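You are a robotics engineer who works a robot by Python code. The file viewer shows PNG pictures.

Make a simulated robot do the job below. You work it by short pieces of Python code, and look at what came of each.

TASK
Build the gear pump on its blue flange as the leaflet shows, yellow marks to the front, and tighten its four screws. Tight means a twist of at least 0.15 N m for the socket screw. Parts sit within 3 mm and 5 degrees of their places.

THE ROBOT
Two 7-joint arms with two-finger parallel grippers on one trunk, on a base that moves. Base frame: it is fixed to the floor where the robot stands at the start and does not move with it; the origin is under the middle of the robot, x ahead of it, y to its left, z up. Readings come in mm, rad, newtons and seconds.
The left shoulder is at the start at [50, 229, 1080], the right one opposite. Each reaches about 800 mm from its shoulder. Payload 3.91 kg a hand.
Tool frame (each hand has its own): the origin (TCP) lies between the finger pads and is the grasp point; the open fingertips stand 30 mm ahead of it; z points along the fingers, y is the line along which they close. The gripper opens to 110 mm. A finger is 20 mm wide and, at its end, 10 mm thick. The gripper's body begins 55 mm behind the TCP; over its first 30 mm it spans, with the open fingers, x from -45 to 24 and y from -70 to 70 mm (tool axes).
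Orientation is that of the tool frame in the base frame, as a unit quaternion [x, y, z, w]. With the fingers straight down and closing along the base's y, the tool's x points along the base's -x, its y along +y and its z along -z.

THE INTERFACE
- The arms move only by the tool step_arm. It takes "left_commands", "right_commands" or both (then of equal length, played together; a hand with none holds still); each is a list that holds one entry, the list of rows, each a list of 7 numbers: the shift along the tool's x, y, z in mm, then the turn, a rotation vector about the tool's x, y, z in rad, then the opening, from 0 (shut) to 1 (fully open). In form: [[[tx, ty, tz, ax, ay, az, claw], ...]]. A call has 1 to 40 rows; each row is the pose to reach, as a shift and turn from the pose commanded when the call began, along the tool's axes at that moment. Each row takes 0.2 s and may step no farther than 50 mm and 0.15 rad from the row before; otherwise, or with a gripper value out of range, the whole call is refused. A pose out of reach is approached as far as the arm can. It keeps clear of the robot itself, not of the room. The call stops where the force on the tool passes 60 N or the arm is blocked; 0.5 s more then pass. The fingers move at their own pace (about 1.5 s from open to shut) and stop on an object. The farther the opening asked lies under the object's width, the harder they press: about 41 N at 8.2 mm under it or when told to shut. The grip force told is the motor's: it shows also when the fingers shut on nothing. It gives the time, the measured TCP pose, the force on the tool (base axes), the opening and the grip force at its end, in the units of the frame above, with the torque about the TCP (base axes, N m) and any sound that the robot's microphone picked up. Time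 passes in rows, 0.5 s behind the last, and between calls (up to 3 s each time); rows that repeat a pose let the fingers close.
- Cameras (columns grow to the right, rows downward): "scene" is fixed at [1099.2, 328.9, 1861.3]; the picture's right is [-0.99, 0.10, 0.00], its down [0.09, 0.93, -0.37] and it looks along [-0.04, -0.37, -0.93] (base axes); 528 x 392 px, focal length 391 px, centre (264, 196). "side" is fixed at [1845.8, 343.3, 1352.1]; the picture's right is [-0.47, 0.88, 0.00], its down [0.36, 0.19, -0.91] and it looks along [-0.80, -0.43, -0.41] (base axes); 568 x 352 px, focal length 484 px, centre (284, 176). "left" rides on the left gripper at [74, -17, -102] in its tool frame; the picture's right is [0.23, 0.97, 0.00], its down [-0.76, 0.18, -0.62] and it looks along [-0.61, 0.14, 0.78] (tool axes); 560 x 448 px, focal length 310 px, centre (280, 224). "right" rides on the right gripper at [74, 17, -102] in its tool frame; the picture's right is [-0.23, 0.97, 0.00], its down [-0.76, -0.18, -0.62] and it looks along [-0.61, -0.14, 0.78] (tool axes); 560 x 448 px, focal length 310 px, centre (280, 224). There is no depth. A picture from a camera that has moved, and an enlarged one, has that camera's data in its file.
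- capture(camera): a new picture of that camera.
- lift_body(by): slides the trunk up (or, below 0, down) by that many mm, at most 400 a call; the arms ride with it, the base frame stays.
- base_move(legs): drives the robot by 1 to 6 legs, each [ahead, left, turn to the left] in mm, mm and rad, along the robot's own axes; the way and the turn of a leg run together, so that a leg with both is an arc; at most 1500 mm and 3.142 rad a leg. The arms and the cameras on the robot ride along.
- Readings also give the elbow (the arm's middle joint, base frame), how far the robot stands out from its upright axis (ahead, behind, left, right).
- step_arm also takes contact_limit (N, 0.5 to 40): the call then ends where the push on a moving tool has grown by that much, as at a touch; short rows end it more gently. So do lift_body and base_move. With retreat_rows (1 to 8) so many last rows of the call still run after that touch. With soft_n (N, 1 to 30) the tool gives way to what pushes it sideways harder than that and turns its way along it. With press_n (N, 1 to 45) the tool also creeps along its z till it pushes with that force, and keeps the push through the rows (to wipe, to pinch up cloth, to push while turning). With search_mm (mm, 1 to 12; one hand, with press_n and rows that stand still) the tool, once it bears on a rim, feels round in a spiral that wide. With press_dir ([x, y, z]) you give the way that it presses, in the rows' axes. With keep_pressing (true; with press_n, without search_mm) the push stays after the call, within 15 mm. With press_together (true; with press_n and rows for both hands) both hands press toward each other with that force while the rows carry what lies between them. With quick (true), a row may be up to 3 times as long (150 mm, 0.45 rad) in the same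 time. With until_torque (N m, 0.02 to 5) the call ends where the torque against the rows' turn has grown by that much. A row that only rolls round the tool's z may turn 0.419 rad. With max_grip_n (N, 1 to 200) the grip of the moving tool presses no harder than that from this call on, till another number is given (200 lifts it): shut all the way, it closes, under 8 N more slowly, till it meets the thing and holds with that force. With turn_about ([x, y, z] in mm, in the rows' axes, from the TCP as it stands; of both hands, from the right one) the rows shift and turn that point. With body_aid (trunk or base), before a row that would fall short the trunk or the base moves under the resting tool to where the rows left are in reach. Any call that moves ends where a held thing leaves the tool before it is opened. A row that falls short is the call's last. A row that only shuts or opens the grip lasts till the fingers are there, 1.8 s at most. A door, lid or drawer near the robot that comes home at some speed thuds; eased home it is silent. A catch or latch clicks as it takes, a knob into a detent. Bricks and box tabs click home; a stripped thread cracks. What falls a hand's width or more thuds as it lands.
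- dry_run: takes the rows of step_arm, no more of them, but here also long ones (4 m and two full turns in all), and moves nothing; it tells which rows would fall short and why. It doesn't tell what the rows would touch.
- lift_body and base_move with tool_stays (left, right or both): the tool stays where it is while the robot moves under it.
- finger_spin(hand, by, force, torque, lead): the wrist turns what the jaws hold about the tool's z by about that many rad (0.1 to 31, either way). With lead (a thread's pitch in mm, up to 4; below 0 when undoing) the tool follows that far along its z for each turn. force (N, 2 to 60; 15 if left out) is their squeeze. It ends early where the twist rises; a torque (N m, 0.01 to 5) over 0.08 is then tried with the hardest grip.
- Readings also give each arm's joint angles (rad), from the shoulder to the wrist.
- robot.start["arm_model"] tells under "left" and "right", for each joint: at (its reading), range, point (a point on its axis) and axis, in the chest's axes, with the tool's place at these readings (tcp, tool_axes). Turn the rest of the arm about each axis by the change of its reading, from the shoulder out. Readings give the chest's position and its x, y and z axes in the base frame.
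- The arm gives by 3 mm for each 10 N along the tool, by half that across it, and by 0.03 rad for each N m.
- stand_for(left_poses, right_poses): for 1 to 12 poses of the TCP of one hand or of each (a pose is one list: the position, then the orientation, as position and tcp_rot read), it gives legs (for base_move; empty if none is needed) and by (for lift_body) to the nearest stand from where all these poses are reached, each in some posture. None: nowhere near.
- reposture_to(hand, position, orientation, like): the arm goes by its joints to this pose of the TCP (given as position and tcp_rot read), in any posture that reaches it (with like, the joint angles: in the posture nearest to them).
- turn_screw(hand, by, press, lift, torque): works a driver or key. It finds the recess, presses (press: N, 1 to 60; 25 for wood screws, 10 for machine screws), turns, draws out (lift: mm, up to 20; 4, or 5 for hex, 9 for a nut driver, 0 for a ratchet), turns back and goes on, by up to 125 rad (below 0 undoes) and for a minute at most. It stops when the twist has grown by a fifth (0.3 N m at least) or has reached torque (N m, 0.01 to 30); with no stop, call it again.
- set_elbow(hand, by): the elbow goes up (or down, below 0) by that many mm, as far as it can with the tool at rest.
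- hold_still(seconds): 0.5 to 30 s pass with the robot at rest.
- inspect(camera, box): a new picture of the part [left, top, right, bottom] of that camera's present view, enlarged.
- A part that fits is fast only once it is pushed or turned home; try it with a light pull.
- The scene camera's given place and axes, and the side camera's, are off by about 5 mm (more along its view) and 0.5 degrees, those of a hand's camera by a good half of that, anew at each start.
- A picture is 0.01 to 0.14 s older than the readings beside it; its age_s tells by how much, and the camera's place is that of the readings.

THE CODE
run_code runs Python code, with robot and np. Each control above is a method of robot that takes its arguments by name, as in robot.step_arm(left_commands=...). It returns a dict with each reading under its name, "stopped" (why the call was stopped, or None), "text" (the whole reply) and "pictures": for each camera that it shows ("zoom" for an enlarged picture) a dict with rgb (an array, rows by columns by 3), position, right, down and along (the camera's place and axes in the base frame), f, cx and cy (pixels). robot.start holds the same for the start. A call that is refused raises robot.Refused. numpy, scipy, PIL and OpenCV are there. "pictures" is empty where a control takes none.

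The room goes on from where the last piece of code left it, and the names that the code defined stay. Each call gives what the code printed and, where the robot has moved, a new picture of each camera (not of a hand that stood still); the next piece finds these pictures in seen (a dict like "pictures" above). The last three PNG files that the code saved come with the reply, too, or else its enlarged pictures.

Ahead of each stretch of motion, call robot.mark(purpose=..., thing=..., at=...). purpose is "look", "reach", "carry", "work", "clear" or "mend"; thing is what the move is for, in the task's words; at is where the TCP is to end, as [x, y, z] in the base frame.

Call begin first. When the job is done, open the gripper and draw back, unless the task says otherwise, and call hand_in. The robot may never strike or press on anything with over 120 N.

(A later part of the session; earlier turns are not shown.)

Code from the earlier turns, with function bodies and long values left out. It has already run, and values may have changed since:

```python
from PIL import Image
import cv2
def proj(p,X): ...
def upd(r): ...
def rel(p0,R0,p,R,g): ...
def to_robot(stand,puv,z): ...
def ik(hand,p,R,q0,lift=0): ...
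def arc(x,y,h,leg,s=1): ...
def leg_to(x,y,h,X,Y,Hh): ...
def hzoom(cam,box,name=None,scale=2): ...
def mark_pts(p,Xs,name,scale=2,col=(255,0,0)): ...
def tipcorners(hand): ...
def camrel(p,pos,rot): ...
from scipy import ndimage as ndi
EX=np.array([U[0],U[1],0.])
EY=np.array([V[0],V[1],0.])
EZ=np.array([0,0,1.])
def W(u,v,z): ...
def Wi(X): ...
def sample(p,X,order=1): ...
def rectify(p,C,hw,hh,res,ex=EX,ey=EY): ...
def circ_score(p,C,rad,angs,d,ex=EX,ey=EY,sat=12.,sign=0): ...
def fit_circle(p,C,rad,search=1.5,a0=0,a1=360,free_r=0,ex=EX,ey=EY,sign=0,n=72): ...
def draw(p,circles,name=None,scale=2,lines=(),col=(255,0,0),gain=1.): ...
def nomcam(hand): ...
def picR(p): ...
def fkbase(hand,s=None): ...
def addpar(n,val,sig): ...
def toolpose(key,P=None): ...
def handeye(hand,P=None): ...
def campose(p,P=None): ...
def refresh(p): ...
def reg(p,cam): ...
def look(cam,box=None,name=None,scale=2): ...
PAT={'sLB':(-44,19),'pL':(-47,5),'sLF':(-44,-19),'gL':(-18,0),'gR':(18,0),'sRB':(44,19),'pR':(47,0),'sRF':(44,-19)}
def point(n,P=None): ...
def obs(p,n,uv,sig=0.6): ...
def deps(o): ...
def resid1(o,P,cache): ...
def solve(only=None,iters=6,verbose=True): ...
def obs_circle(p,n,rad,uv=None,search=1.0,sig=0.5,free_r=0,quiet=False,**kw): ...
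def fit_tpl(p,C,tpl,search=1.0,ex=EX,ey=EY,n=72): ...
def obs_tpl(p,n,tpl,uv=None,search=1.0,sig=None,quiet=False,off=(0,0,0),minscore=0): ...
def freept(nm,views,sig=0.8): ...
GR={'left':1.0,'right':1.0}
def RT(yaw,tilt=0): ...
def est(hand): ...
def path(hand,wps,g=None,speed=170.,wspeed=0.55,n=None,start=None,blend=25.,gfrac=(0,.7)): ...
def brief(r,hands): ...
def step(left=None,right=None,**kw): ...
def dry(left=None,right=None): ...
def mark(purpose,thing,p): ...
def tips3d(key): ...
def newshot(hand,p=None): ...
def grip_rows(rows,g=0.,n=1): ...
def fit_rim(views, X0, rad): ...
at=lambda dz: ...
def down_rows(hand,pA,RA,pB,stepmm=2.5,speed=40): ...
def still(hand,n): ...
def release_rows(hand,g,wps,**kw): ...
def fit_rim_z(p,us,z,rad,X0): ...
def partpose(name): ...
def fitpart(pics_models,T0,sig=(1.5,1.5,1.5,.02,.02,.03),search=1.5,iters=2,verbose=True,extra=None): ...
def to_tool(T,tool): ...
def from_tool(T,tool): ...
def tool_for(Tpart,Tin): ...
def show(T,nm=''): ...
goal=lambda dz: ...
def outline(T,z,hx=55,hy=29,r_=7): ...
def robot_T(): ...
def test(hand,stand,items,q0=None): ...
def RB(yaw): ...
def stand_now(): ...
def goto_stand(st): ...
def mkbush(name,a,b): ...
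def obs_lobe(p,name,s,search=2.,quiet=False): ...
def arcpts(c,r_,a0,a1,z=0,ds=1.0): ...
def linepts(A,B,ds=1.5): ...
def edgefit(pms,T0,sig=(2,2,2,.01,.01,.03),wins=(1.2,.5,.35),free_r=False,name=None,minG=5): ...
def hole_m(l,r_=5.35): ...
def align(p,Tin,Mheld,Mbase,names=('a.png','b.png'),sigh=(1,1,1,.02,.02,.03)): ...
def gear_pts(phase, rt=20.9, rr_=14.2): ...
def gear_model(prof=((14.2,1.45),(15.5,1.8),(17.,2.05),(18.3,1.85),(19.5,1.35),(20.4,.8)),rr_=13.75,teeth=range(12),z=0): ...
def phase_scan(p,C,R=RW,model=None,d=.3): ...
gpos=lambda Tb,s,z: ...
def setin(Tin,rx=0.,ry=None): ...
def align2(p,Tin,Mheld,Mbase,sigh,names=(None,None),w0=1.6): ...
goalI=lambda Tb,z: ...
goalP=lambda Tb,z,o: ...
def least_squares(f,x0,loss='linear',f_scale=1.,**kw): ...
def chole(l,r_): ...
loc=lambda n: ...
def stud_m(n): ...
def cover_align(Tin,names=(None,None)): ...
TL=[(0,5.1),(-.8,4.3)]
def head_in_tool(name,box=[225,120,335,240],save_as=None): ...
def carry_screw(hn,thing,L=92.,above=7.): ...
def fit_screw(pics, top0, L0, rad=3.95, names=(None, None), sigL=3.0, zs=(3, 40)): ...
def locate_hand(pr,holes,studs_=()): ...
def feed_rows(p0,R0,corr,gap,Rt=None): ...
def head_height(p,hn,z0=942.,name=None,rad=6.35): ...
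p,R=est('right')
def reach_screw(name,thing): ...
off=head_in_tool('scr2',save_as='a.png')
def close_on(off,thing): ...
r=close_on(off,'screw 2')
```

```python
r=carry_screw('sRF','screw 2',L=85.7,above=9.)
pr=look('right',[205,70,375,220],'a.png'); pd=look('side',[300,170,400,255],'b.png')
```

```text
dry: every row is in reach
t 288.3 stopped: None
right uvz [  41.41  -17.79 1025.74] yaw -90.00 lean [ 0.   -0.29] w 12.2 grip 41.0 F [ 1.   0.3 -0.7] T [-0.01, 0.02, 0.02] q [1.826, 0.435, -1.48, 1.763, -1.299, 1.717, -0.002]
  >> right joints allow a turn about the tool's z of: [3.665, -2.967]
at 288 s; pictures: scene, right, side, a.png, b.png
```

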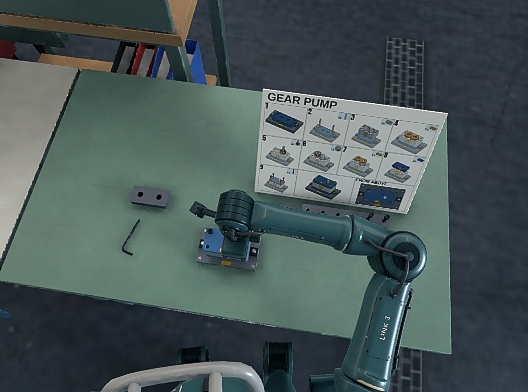

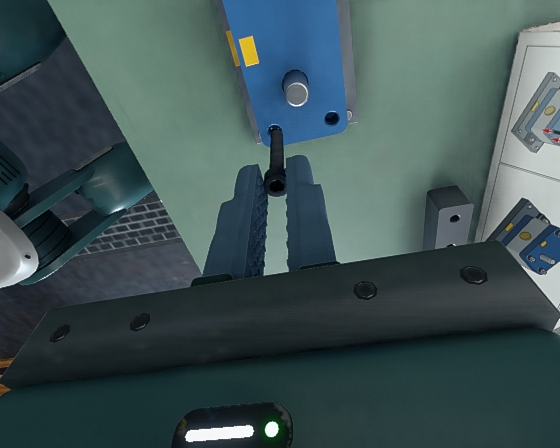

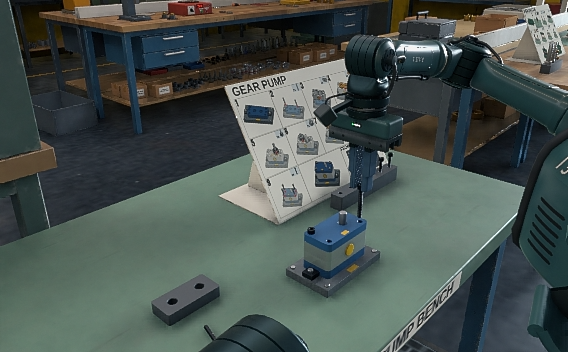

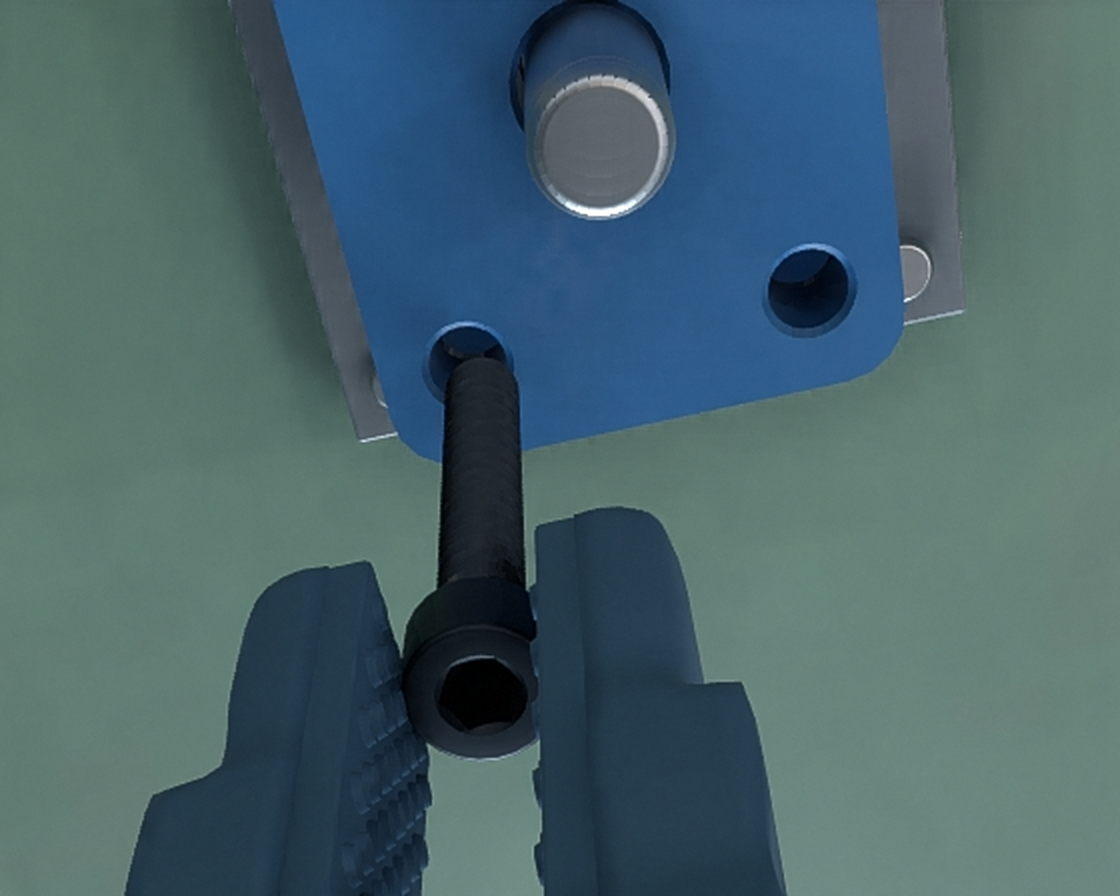

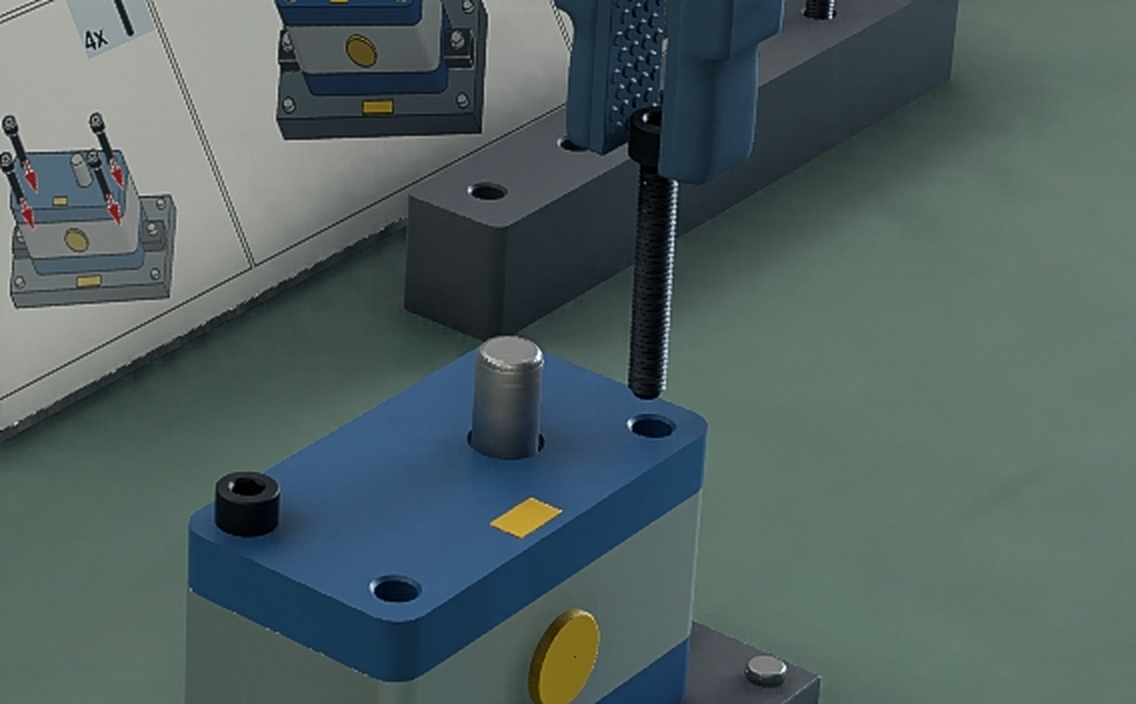

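```python
for n in ['sLF','sRB','sRF']:
    pp=look('side',[300,205,380,260]); h=point(('part','lid',PAT[n])); C,s=fit_tpl(pp,h,TL,2.); print('side',n,(Wi(C)-Wi(h)).round(2),round(s,2))
locate_hand(pr,['sRB','sRF'])
def tip_now(pr,pd,hn,hz=22.7,names=('a.png','b.png')):
    p,R=est('right'); top=p+R.apply([0,0,hz]); tip,ax=fit_screw([pr,pd],top,63,names=names)
    h=point(('part','lid',PAT[hn])); print('hand',Wi(p),'tip in tool',R.inv().apply(tip-p),'hole',Wi(h),'tip-hole',(Wi(tip)-Wi(h)).round(2)); return tip,ax
tip,ax=tip_now(pr,pd,'sRF')
```

```text
side sLF [0.15 0.06 0.  ] 1.65
side sRB [ 1.59 -1.9   0.  ] 0.55
side sRF [ 0.16 -0.03  0.  ] 1.59
n 2 rms 0.12 worst [('right', ('lid', (44, 19)), np.float64(0.1)), ('right', ('lid', (44, -19)), np.float64(0.1))]
screw tip [ 41.858 -18.812 939.428] up leans deg [0.916 0.68 ] r 3.86 n [92, 71] med 0.06932200963382612
hand [  41.574  -17.885 1025.769] tip in tool [-0.226 -0.43  86.345] hole [ 42.68  -20.755 931.504] tip-hole [-0.82  1.94  7.92]
at 288 s; pictures: a.png, b.png
```

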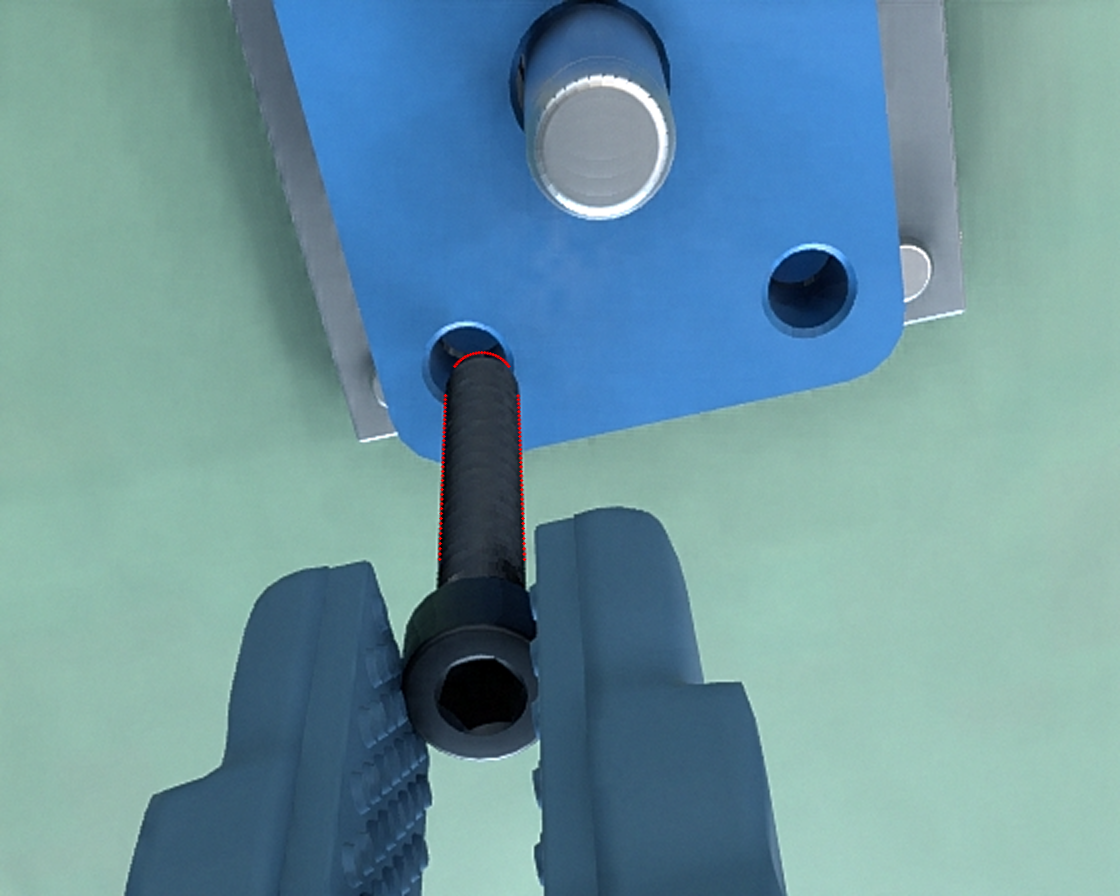

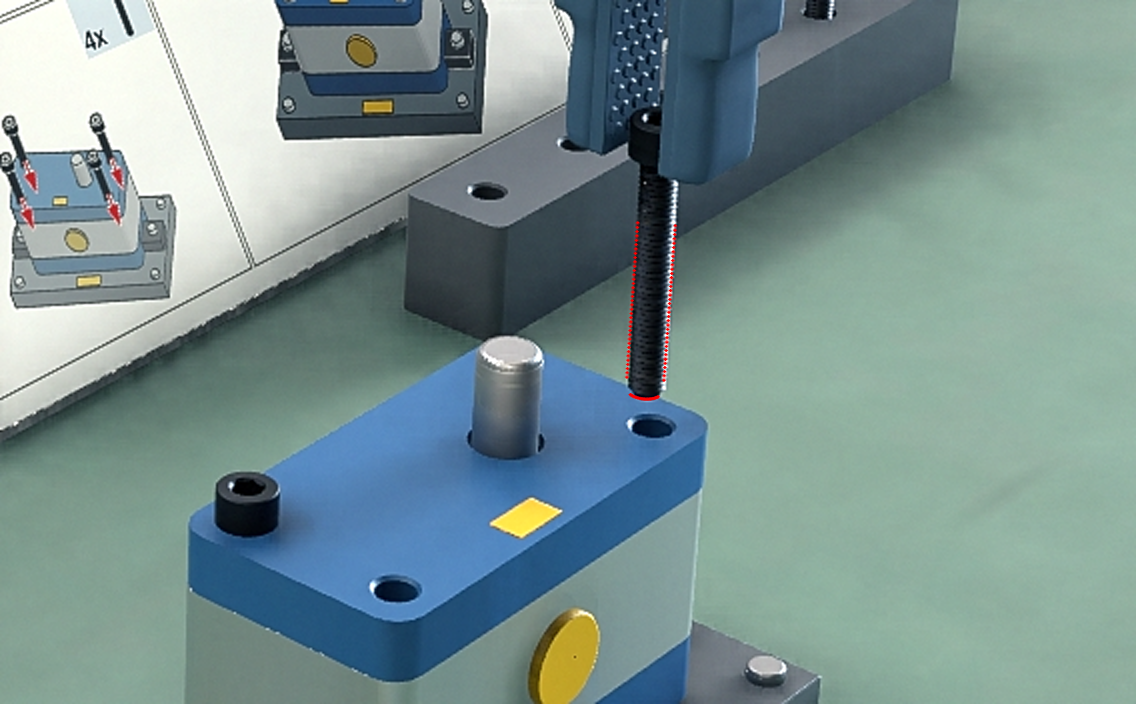

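```python
def to_mouth(hn,tip,thing,gap=3.5,k=.8,Rt=None):
    p0,R0=est('right'); h=point(('part','lid',PAT[hn])); Rt=RT(-90) if Rt is None else Rt
    tl=R0.inv().apply(tip-p0); want=tip+(h-tip)*[k,k,0]; want[2]=h[2]+gap
    tgt=want-Rt.apply(tl); rr=path('right',[(tgt,Rt)],n=3)
    mark('carry',thing,tgt); return step(right=rr)
r=to_mouth('sRF',tip,'screw 2')
pr=look('right',[205,70,375,220]); pd=look('side',[320,180,400,245]); locate_hand(pr,['sRB'])
tip,ax=tip_now(pr,pd,'sRF')
```

```text
t 289.0 stopped: None
right uvz [  42.06  -21.98 1021.18] yaw -89.96 lean [-0.01  0.24] w 12.2 grip 41.2 F [ 0.4  0.4 -0.7] T [0.0, -0.01, 0.01] q [1.82, 0.44, -1.484, 1.789, -1.311, 1.707, 0.014]
  >> right joints allow a turn about the tool's z of: [3.665, -2.967]
n 1 rms 0.09 worst [('right', ('lid', (44, 19)), np.float64(0.1))]
screw tip [ 40.868 -21.353 935.118] up leans deg [ 3.499 -0.592] r 3.86 n [85, 54] med 0.07080379438086495
hand [  42.254  -21.676 1021.275] tip in tool [ 1.404  0.022 86.157] hole [ 42.68  -20.755 931.504] tip-hole [-1.81 -0.6   3.61]
at 289 s; pictures: scene, right, side, a.png, b.png
```

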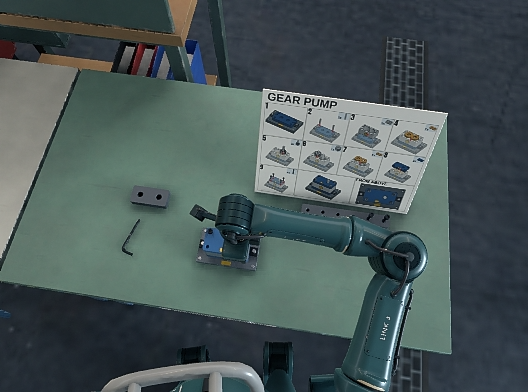

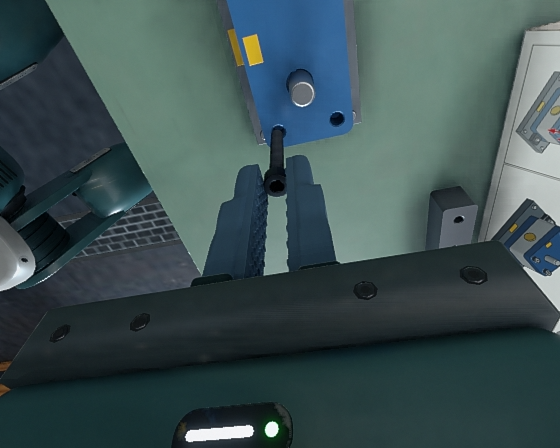

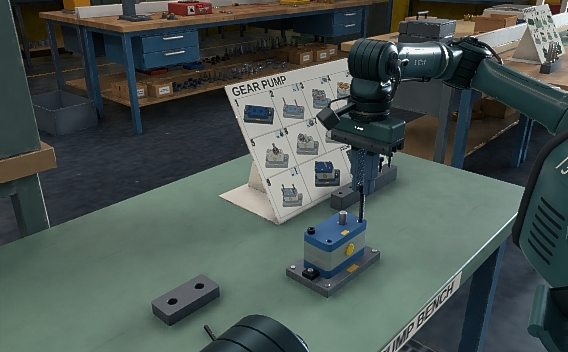

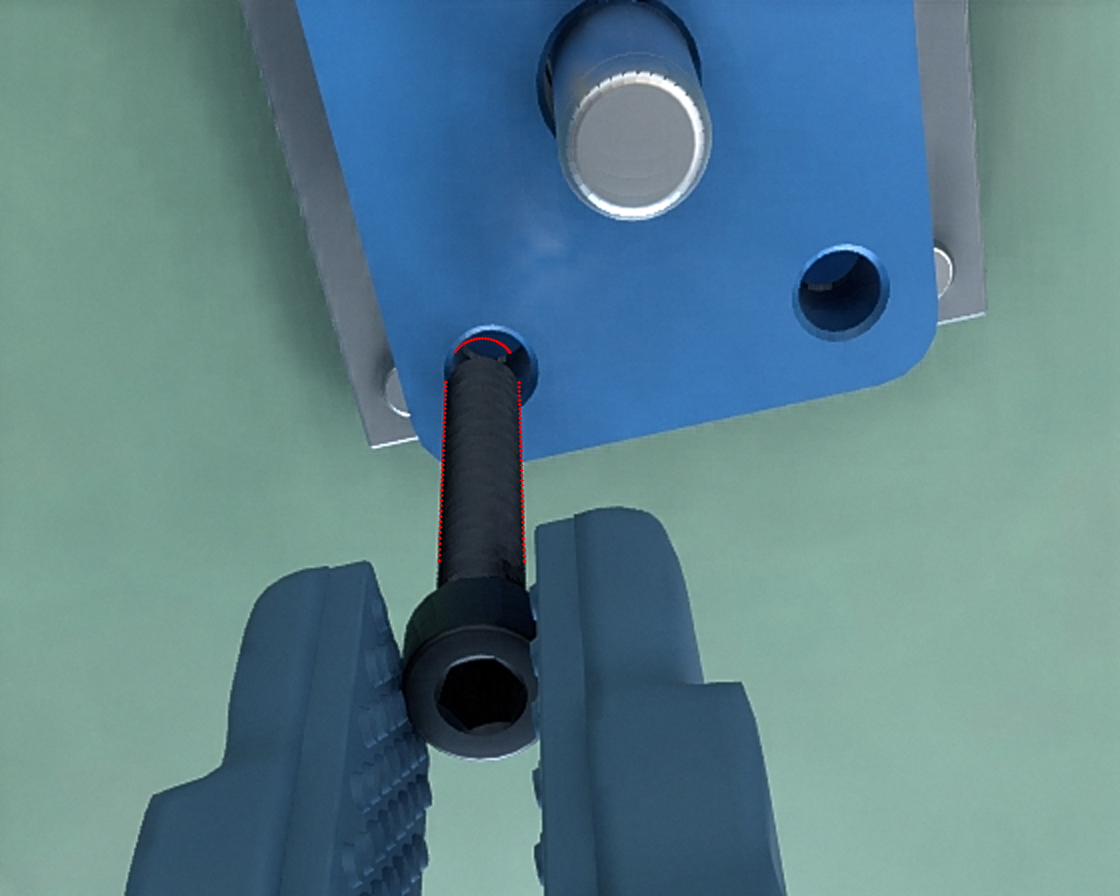

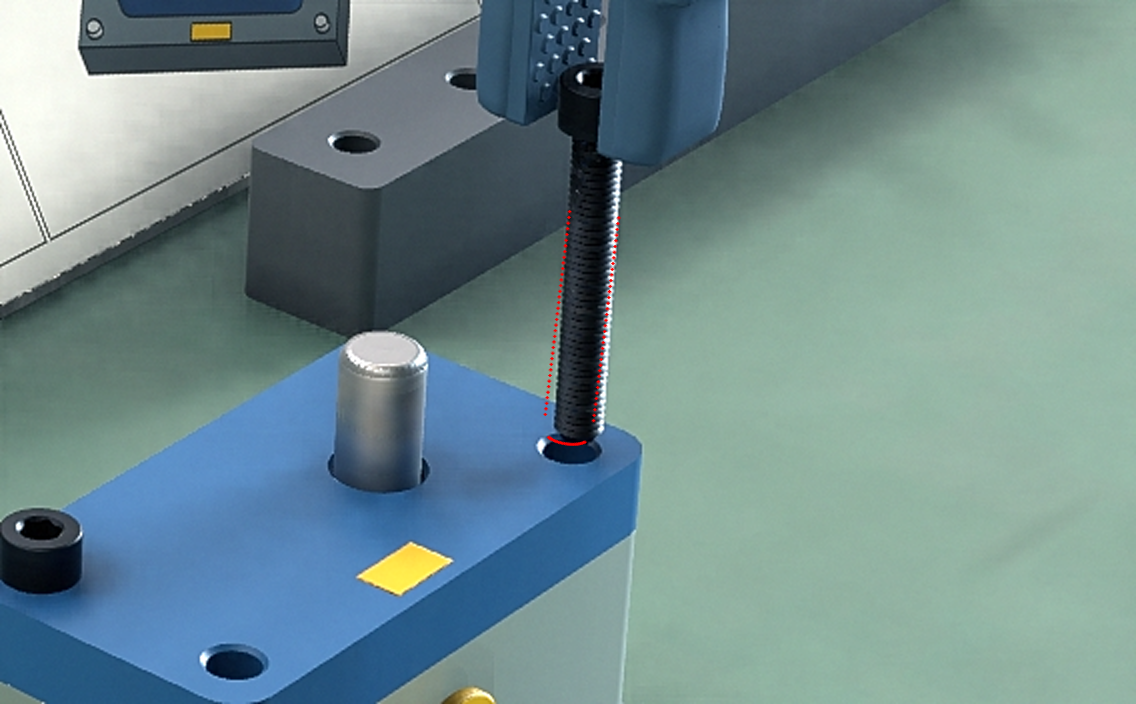

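```python
def fit_screw2(pics,hz,names=(None,None),L=63.):
    # the head is held at tool (0,0,hz); unknowns: hand shift u,v,z (small), tip's offset in the tool x,y
    p,R=est('right'); rad=3.88
    def geom(x,pic):
        sh=np.zeros(3) if pic['cam']=='right' else x[2:5]
        top=p+R.apply([0,0,hz])+sh; tip=p+R.apply([x[0],x[1],hz+L])+sh; ax=(top-tip)/np.linalg.norm(top-tip)
        c=pic['position']-tip; c-=ax*(c@ax); c/=np.linalg.norm(c); s=np.cross(ax,c); P=[];N=[];Tn=[]
        for sgn in(1,-1):
            if pic['cam']=='side' and (sgn*s)@pic['right']>0: continue
            for z in np.arange(3,46,1.): P.append(tip+ax*z+sgn*s*rad);N.append(sgn*s);Tn.append(ax)
        for a in np.radians(np.arange(-45,46,5)):
            n=c*np.cos(a)+s*np.sin(a); P.append(tip+n*(rad-.6));N.append(n);Tn.append(np.cross(ax,n))
        return np.array(P),np.array(N),np.array(Tn),tip
    x=np.zeros(5); sg=np.array([.7,.7,.4,.4,.7])
    for w in(1.5,.9,.6):
        ob=[]
        for pic in pics:
            P,N,Tn,_=geom(x,pic); u0=proj(pic,P); tg=proj(pic,P+.1*Tn)-u0; tg/=np.linalg.norm(tg,axis=1)[:,None]; nn=np.c_[tg[:,1],-tg[:,0]]
            nn*=np.sign(((proj(pic,P+.1*N)-u0)*nn).sum(1))[:,None]; mm=np.linalg.norm(P[0]-pic['position'])/pic['f']
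            s=np.linspace(-w,w,61)/mm; im=np.log(np.array(pic['rgb']).astype(float).sum(-1)+20)
            S=lambda o:ndi.map_coordinates(im,[u0[:,1,None]+(s+o)*nn[:,1,None]-.5,u0[:,0,None]+(s+o)*nn[:,0,None]-.5],order=1,mode='nearest')
            g=S(.8)-S(-.8); j=g.argmax(1); ok=(g.max(1)>.1)&(j>0)&(j<60); ob.append((pic,ok,u0+s[j][:,None]*nn,nn,mm))
        f=lambda x:np.concatenate([((proj(pic,geom(x,pic)[0])-u)*nn).sum(1)[ok]*mm/.3 for pic,ok,u,nn,mm in ob]+[x/sg])
        x=least_squares(f,x,loss='cauchy',f_scale=1.).x
    for pic,nm in zip(pics,names):
        if nm:
            im=draw(pic,[],gain=1.5)
            for u in proj(pic,geom(x,pic)[0])*2-.5: cv2.circle(im,(int(u[0]*16),int(u[1]*16)),16,(255,0,0),-1,cv2.LINE_AA,4)
            Image.fromarray(im).save(nm)
    t=[geom(x,pic)[3] for pic in pics]
    print('tip in tool',x[:2].round(2),'side shift',np.array([x[2:5]@e for e in(EX,EY,EZ)]).round(2),'hand',Wi(p).round(2),'n',[int(o[1].sum()) for o in ob])
    return t
def tip_now(pr,pd,hn,hz,names=('a.png','b.png')):
    t=fit_screw2([pr,pd],hz,names); h=point(('part','lid',PAT[hn]))
    print('tip-hole: hand cam',(Wi(t[0])-Wi(h)).round(2),'side',(Wi(t[1])-Wi(h)).round(2)); return (t[0]+t[1])/2
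tip=tip_now(pr,pd,'sRF',22.9)
```

```text
tip in tool [-0.05 -0.26] side shift [ 0.22 -0.53 -0.56] hand [  42.25  -21.68 1021.28] n [96, 62]
tip-hole: hand cam [-0.36 -0.88  3.87] side [-0.14 -1.4   3.31]
at 289 s; pictures: a.png, b.png
```

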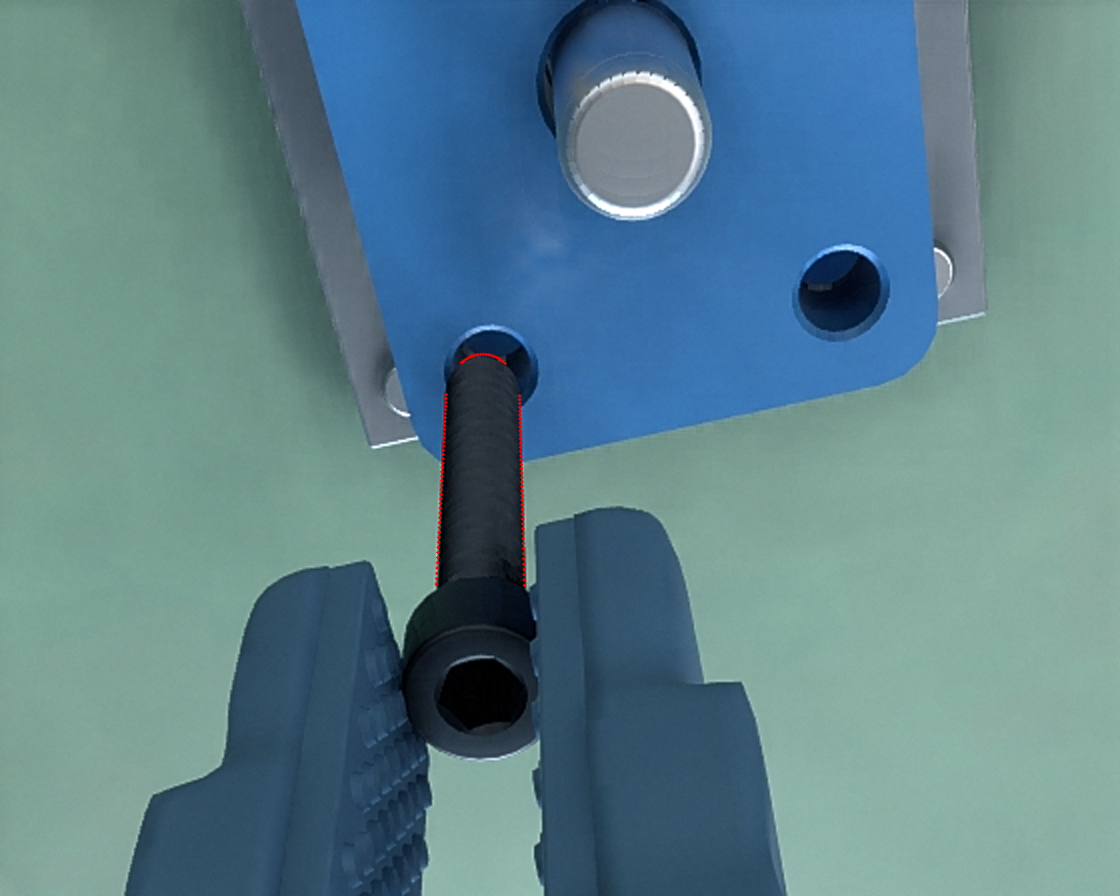

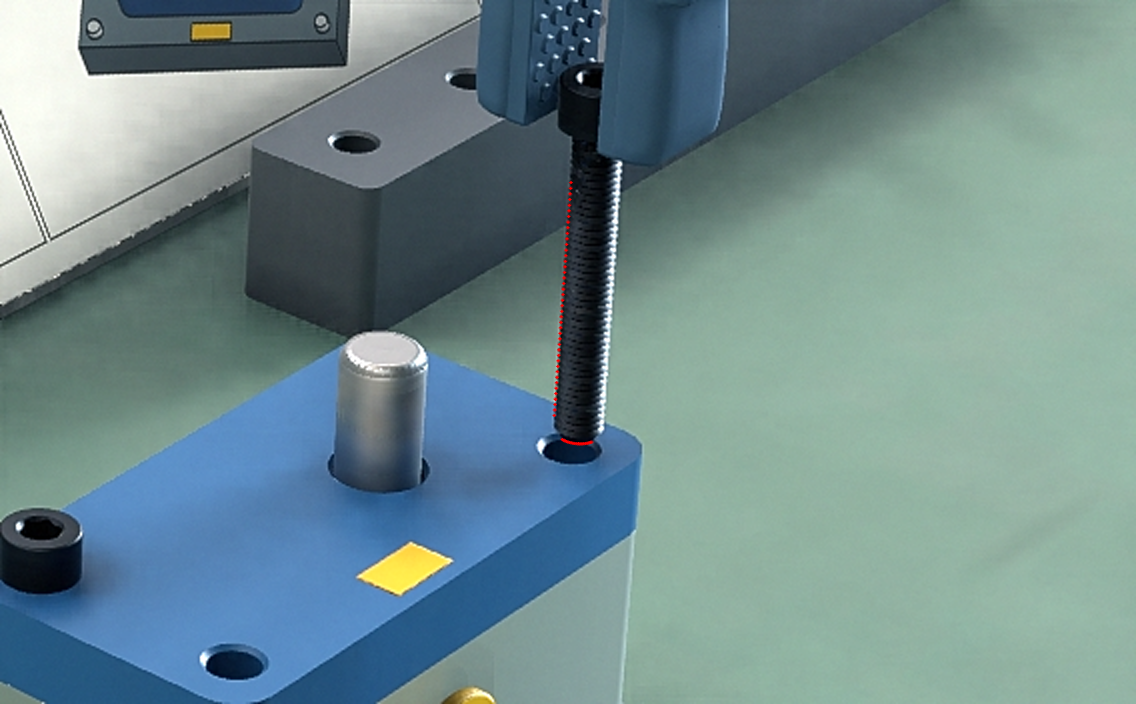

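```python
def feed(hn,tip,thing,k=.9):
    p0,R0=est('right'); h=point(('part','lid',PAT[hn])); corr=(h-tip)*[k,k,0]; gap=tip[2]-h[2]
    ds=[min(1.,gap*.3),gap-.8,gap+1.5,gap+4]+list(np.linspace(gap+4,gap+47,10)[1:])+list(np.arange(gap+49,gap+55.1,1.5))
    rr=[rel(p0,R0,p0+corr-[0,0,d],R0,GR['right']) for d in ds]
    if dry(right=rr):
        mark('carry',thing,p0+corr-[0,0,gap+50]); return step(right=rr,contact_limit=6)
r=feed('sRF',tip,'screw 2')
pr=look('right',[205,70,375,220],'a.png'); pd=look('side',[320,190,400,255],'b.png')
```

```text
dry: every row is in reach
t 293.3 stopped: stopped in row 18 (right hand): the force on the tool changed by as much as was asked; the commanded pose now lies on the row's line, as far along as the tool got
right uvz [ 43.03 -20.74 967.54] yaw -90.02 lean [-0.11  0.23] w 12.2 grip 41.3 F [-1.2  0.5  0.1] T [0.0, -0.05, 0.01] q [1.737, 0.457, -1.557, 1.841, -1.408, 1.613, 0.028]
  >> right joints allow a turn about the tool's z of: [2.967, -2.967]
  >> stopped in row 18 (right hand): the force on the tool changed by as much as was asked; the commanded pose now lies on the row's line, as far along as the tool got
at 293 s; pictures: scene, right, side, a.png, b.png
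```

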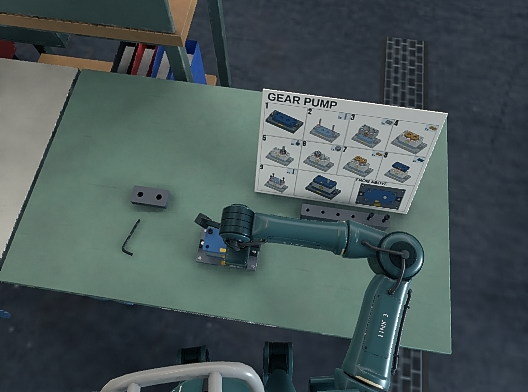

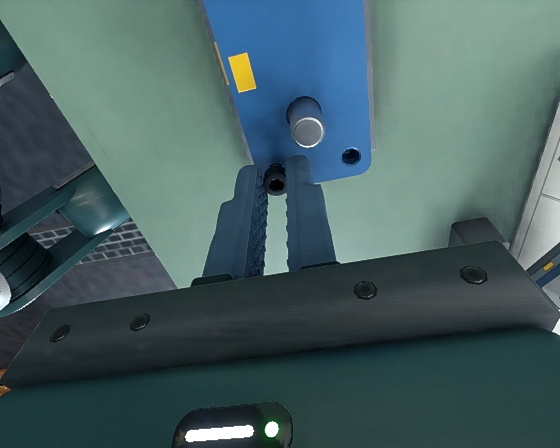

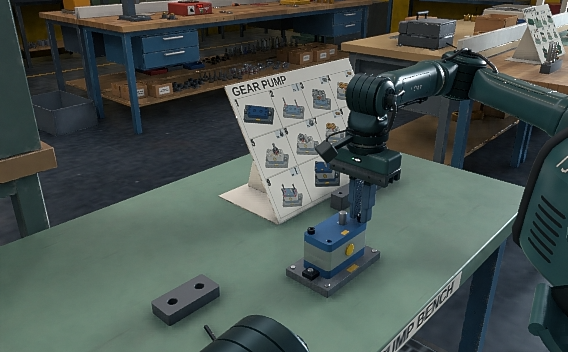

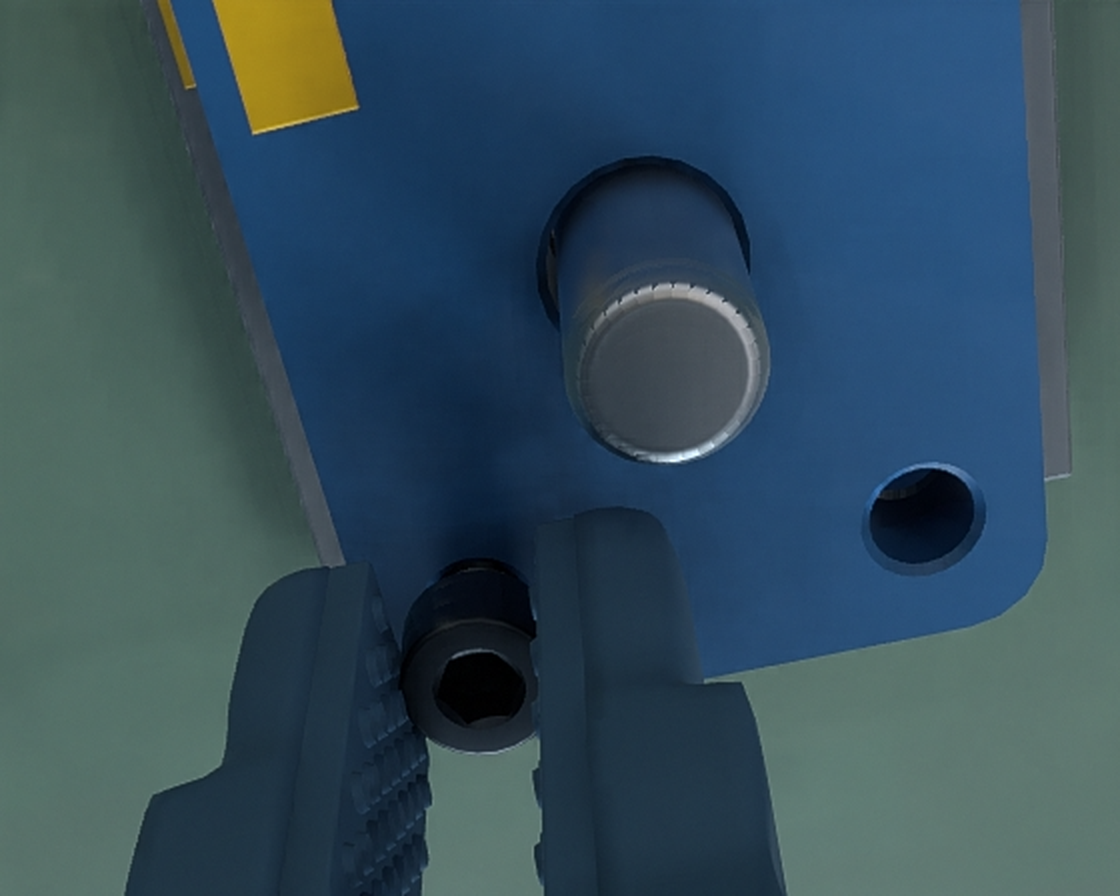

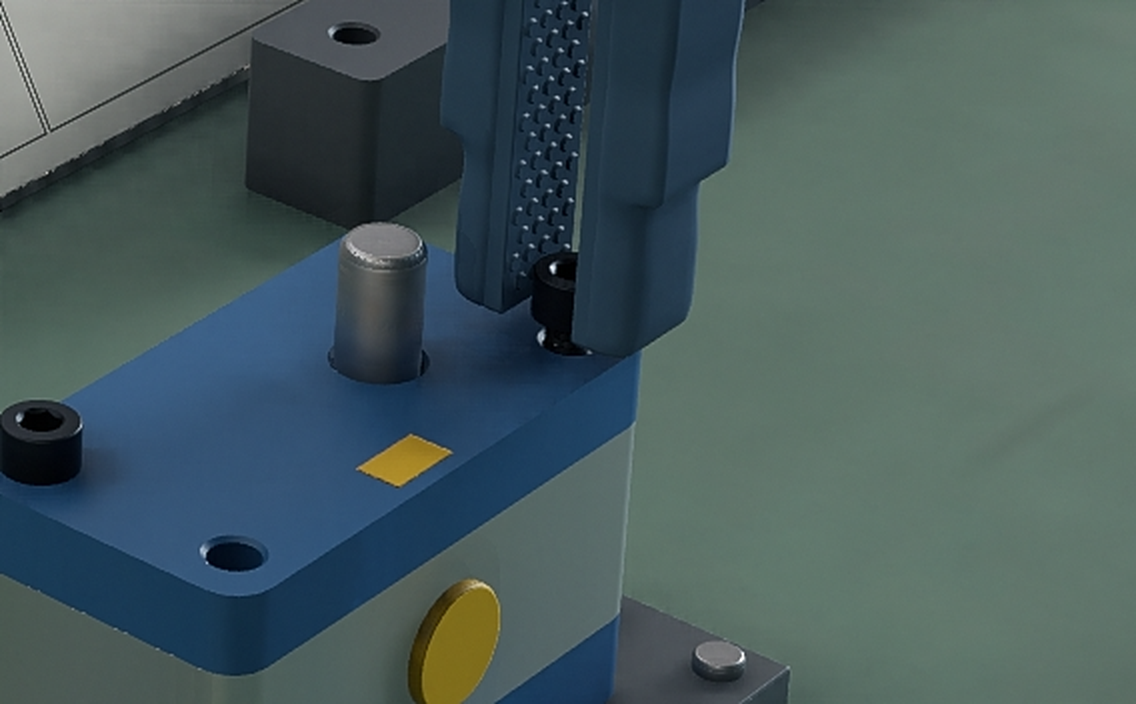

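```python
def spin_home(hn,thing,box,by=31.):
    p,R=est('right'); mark('work',thing,p-[0,0,5.])
    r=upd(robot.finger_spin(hand='right',by=by,force=15,torque=0.25,lead=1.3))
    GR['right']=r['right_gripper_width']/110; brief(r,['right'])
    pr=look('right',[205,90,355,210],'a.png')
    pd=look('side',box); head_height(pd,hn,940.,'b.png'); return r
r=spin_home('sRF','screw 2',[325,195,385,245])
```

```text
t 357.9 stopped: None
right uvz [ 42.26 -21.18 964.6 ] yaw 119.35 lean [0.69 0.18] w 20.6 grip 0.0 F [ 0.2 -0.1  0.2] T [0.0, 0.0, 0.0] q [1.552, 0.429, -1.349, 1.836, -1.534, 1.794, 2.676]
  >> left_mean force: [0.03, 0.2, 0.02]
  >> right_mean force: [0.06, 0.11, -0.26]
  >> fingers rolled: 21.468
  >> strokes: 8
side sRF head top z 940.06 side miss 0.23 score 1.3
at 358 s; pictures: scene, right, side, a.png, b.png
```

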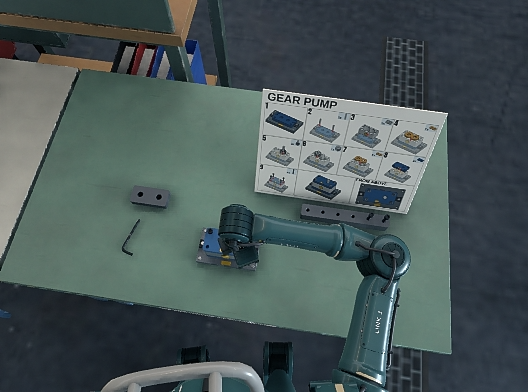

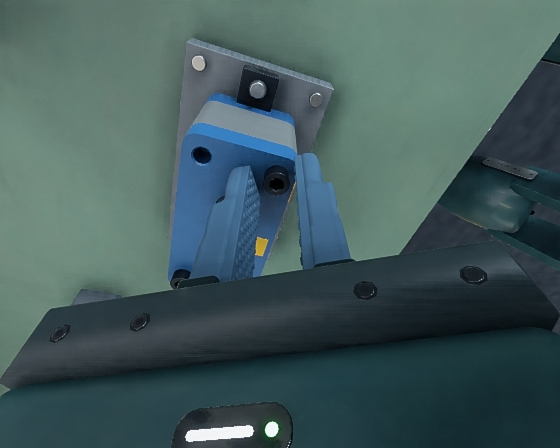

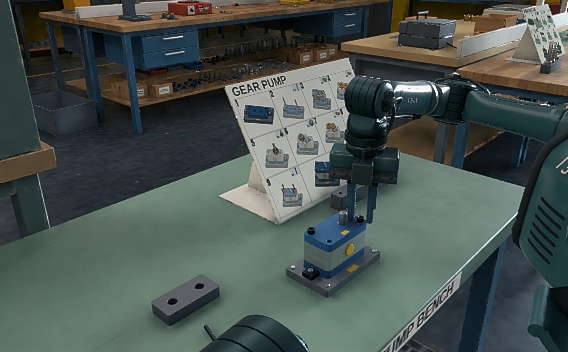

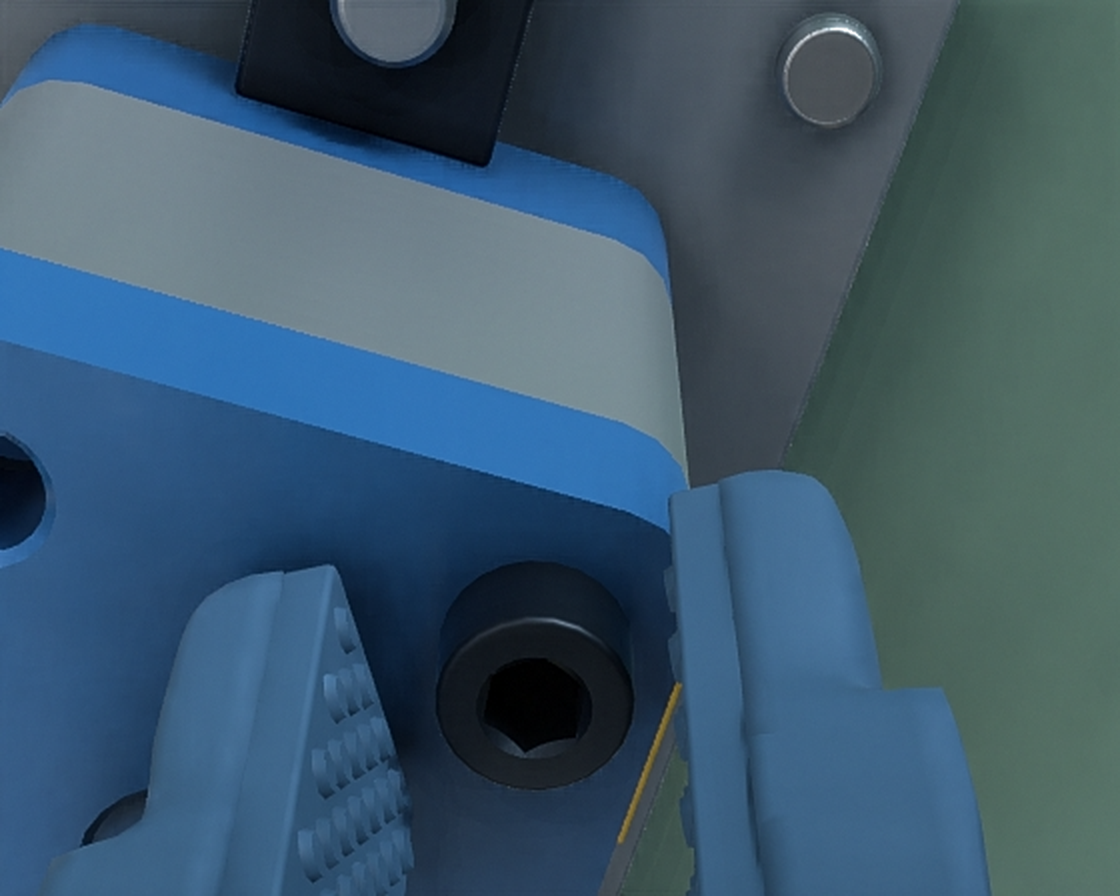

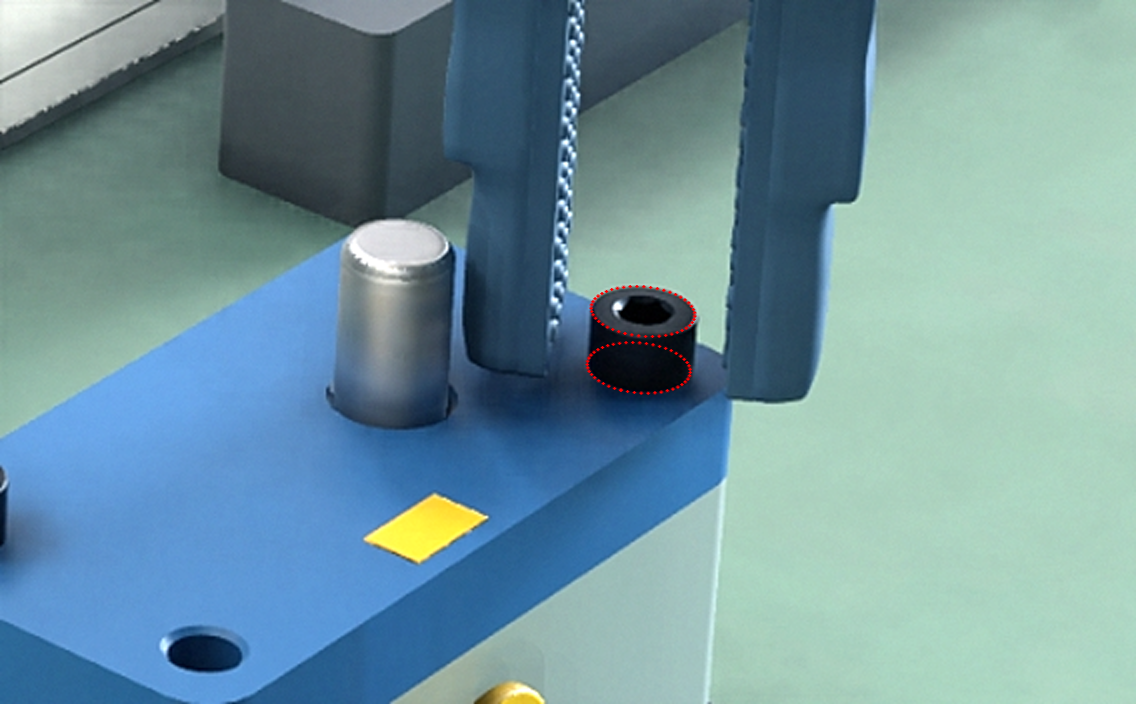

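```python
def spin_more(hn,thing,box,by=10.):
    p,R=est('right'); mark('work',thing,p-[0,0,1.])
    r=upd(robot.finger_spin(hand='right',by=by,force=15,torque=0.25,lead=1.3))
    GR['right']=r['right_gripper_width']/110; brief(r,['right'])
    pr=look('right',[205,90,355,210],'a.png')
    pd=look('side',box); head_height(pd,hn,940.,'b.png'); return r
r=spin_more('sRF','screw 2',[325,195,385,245])
```

```text
t 415.1 stopped: it turns too hard, or the strokes slip, at about 0.18 N m
right uvz [ 42.26 -21.5  963.33] yaw -77.11 lean [ 1.2  -0.31] w 21.7 grip 0.1 F [-1.1  1.1 -0.2] T [0.0, 0.01, 0.0] q [1.511, 0.415, -1.307, 1.826, -1.557, 1.838, -0.18]
  >> left_mean force: [0.08, 0.21, -0.11]
  >> right_mean force: [-0.24, 0.28, -0.03]
  >> fingers rolled: 9.425
  >> strokes: 7
  >> stopped: it turns too hard, or the strokes slip, at about 0.18 N m
side sRF head top z 939.26 side miss 0.22 score 1.35
at 415 s; pictures: scene, right, side, a.png, b.png
```

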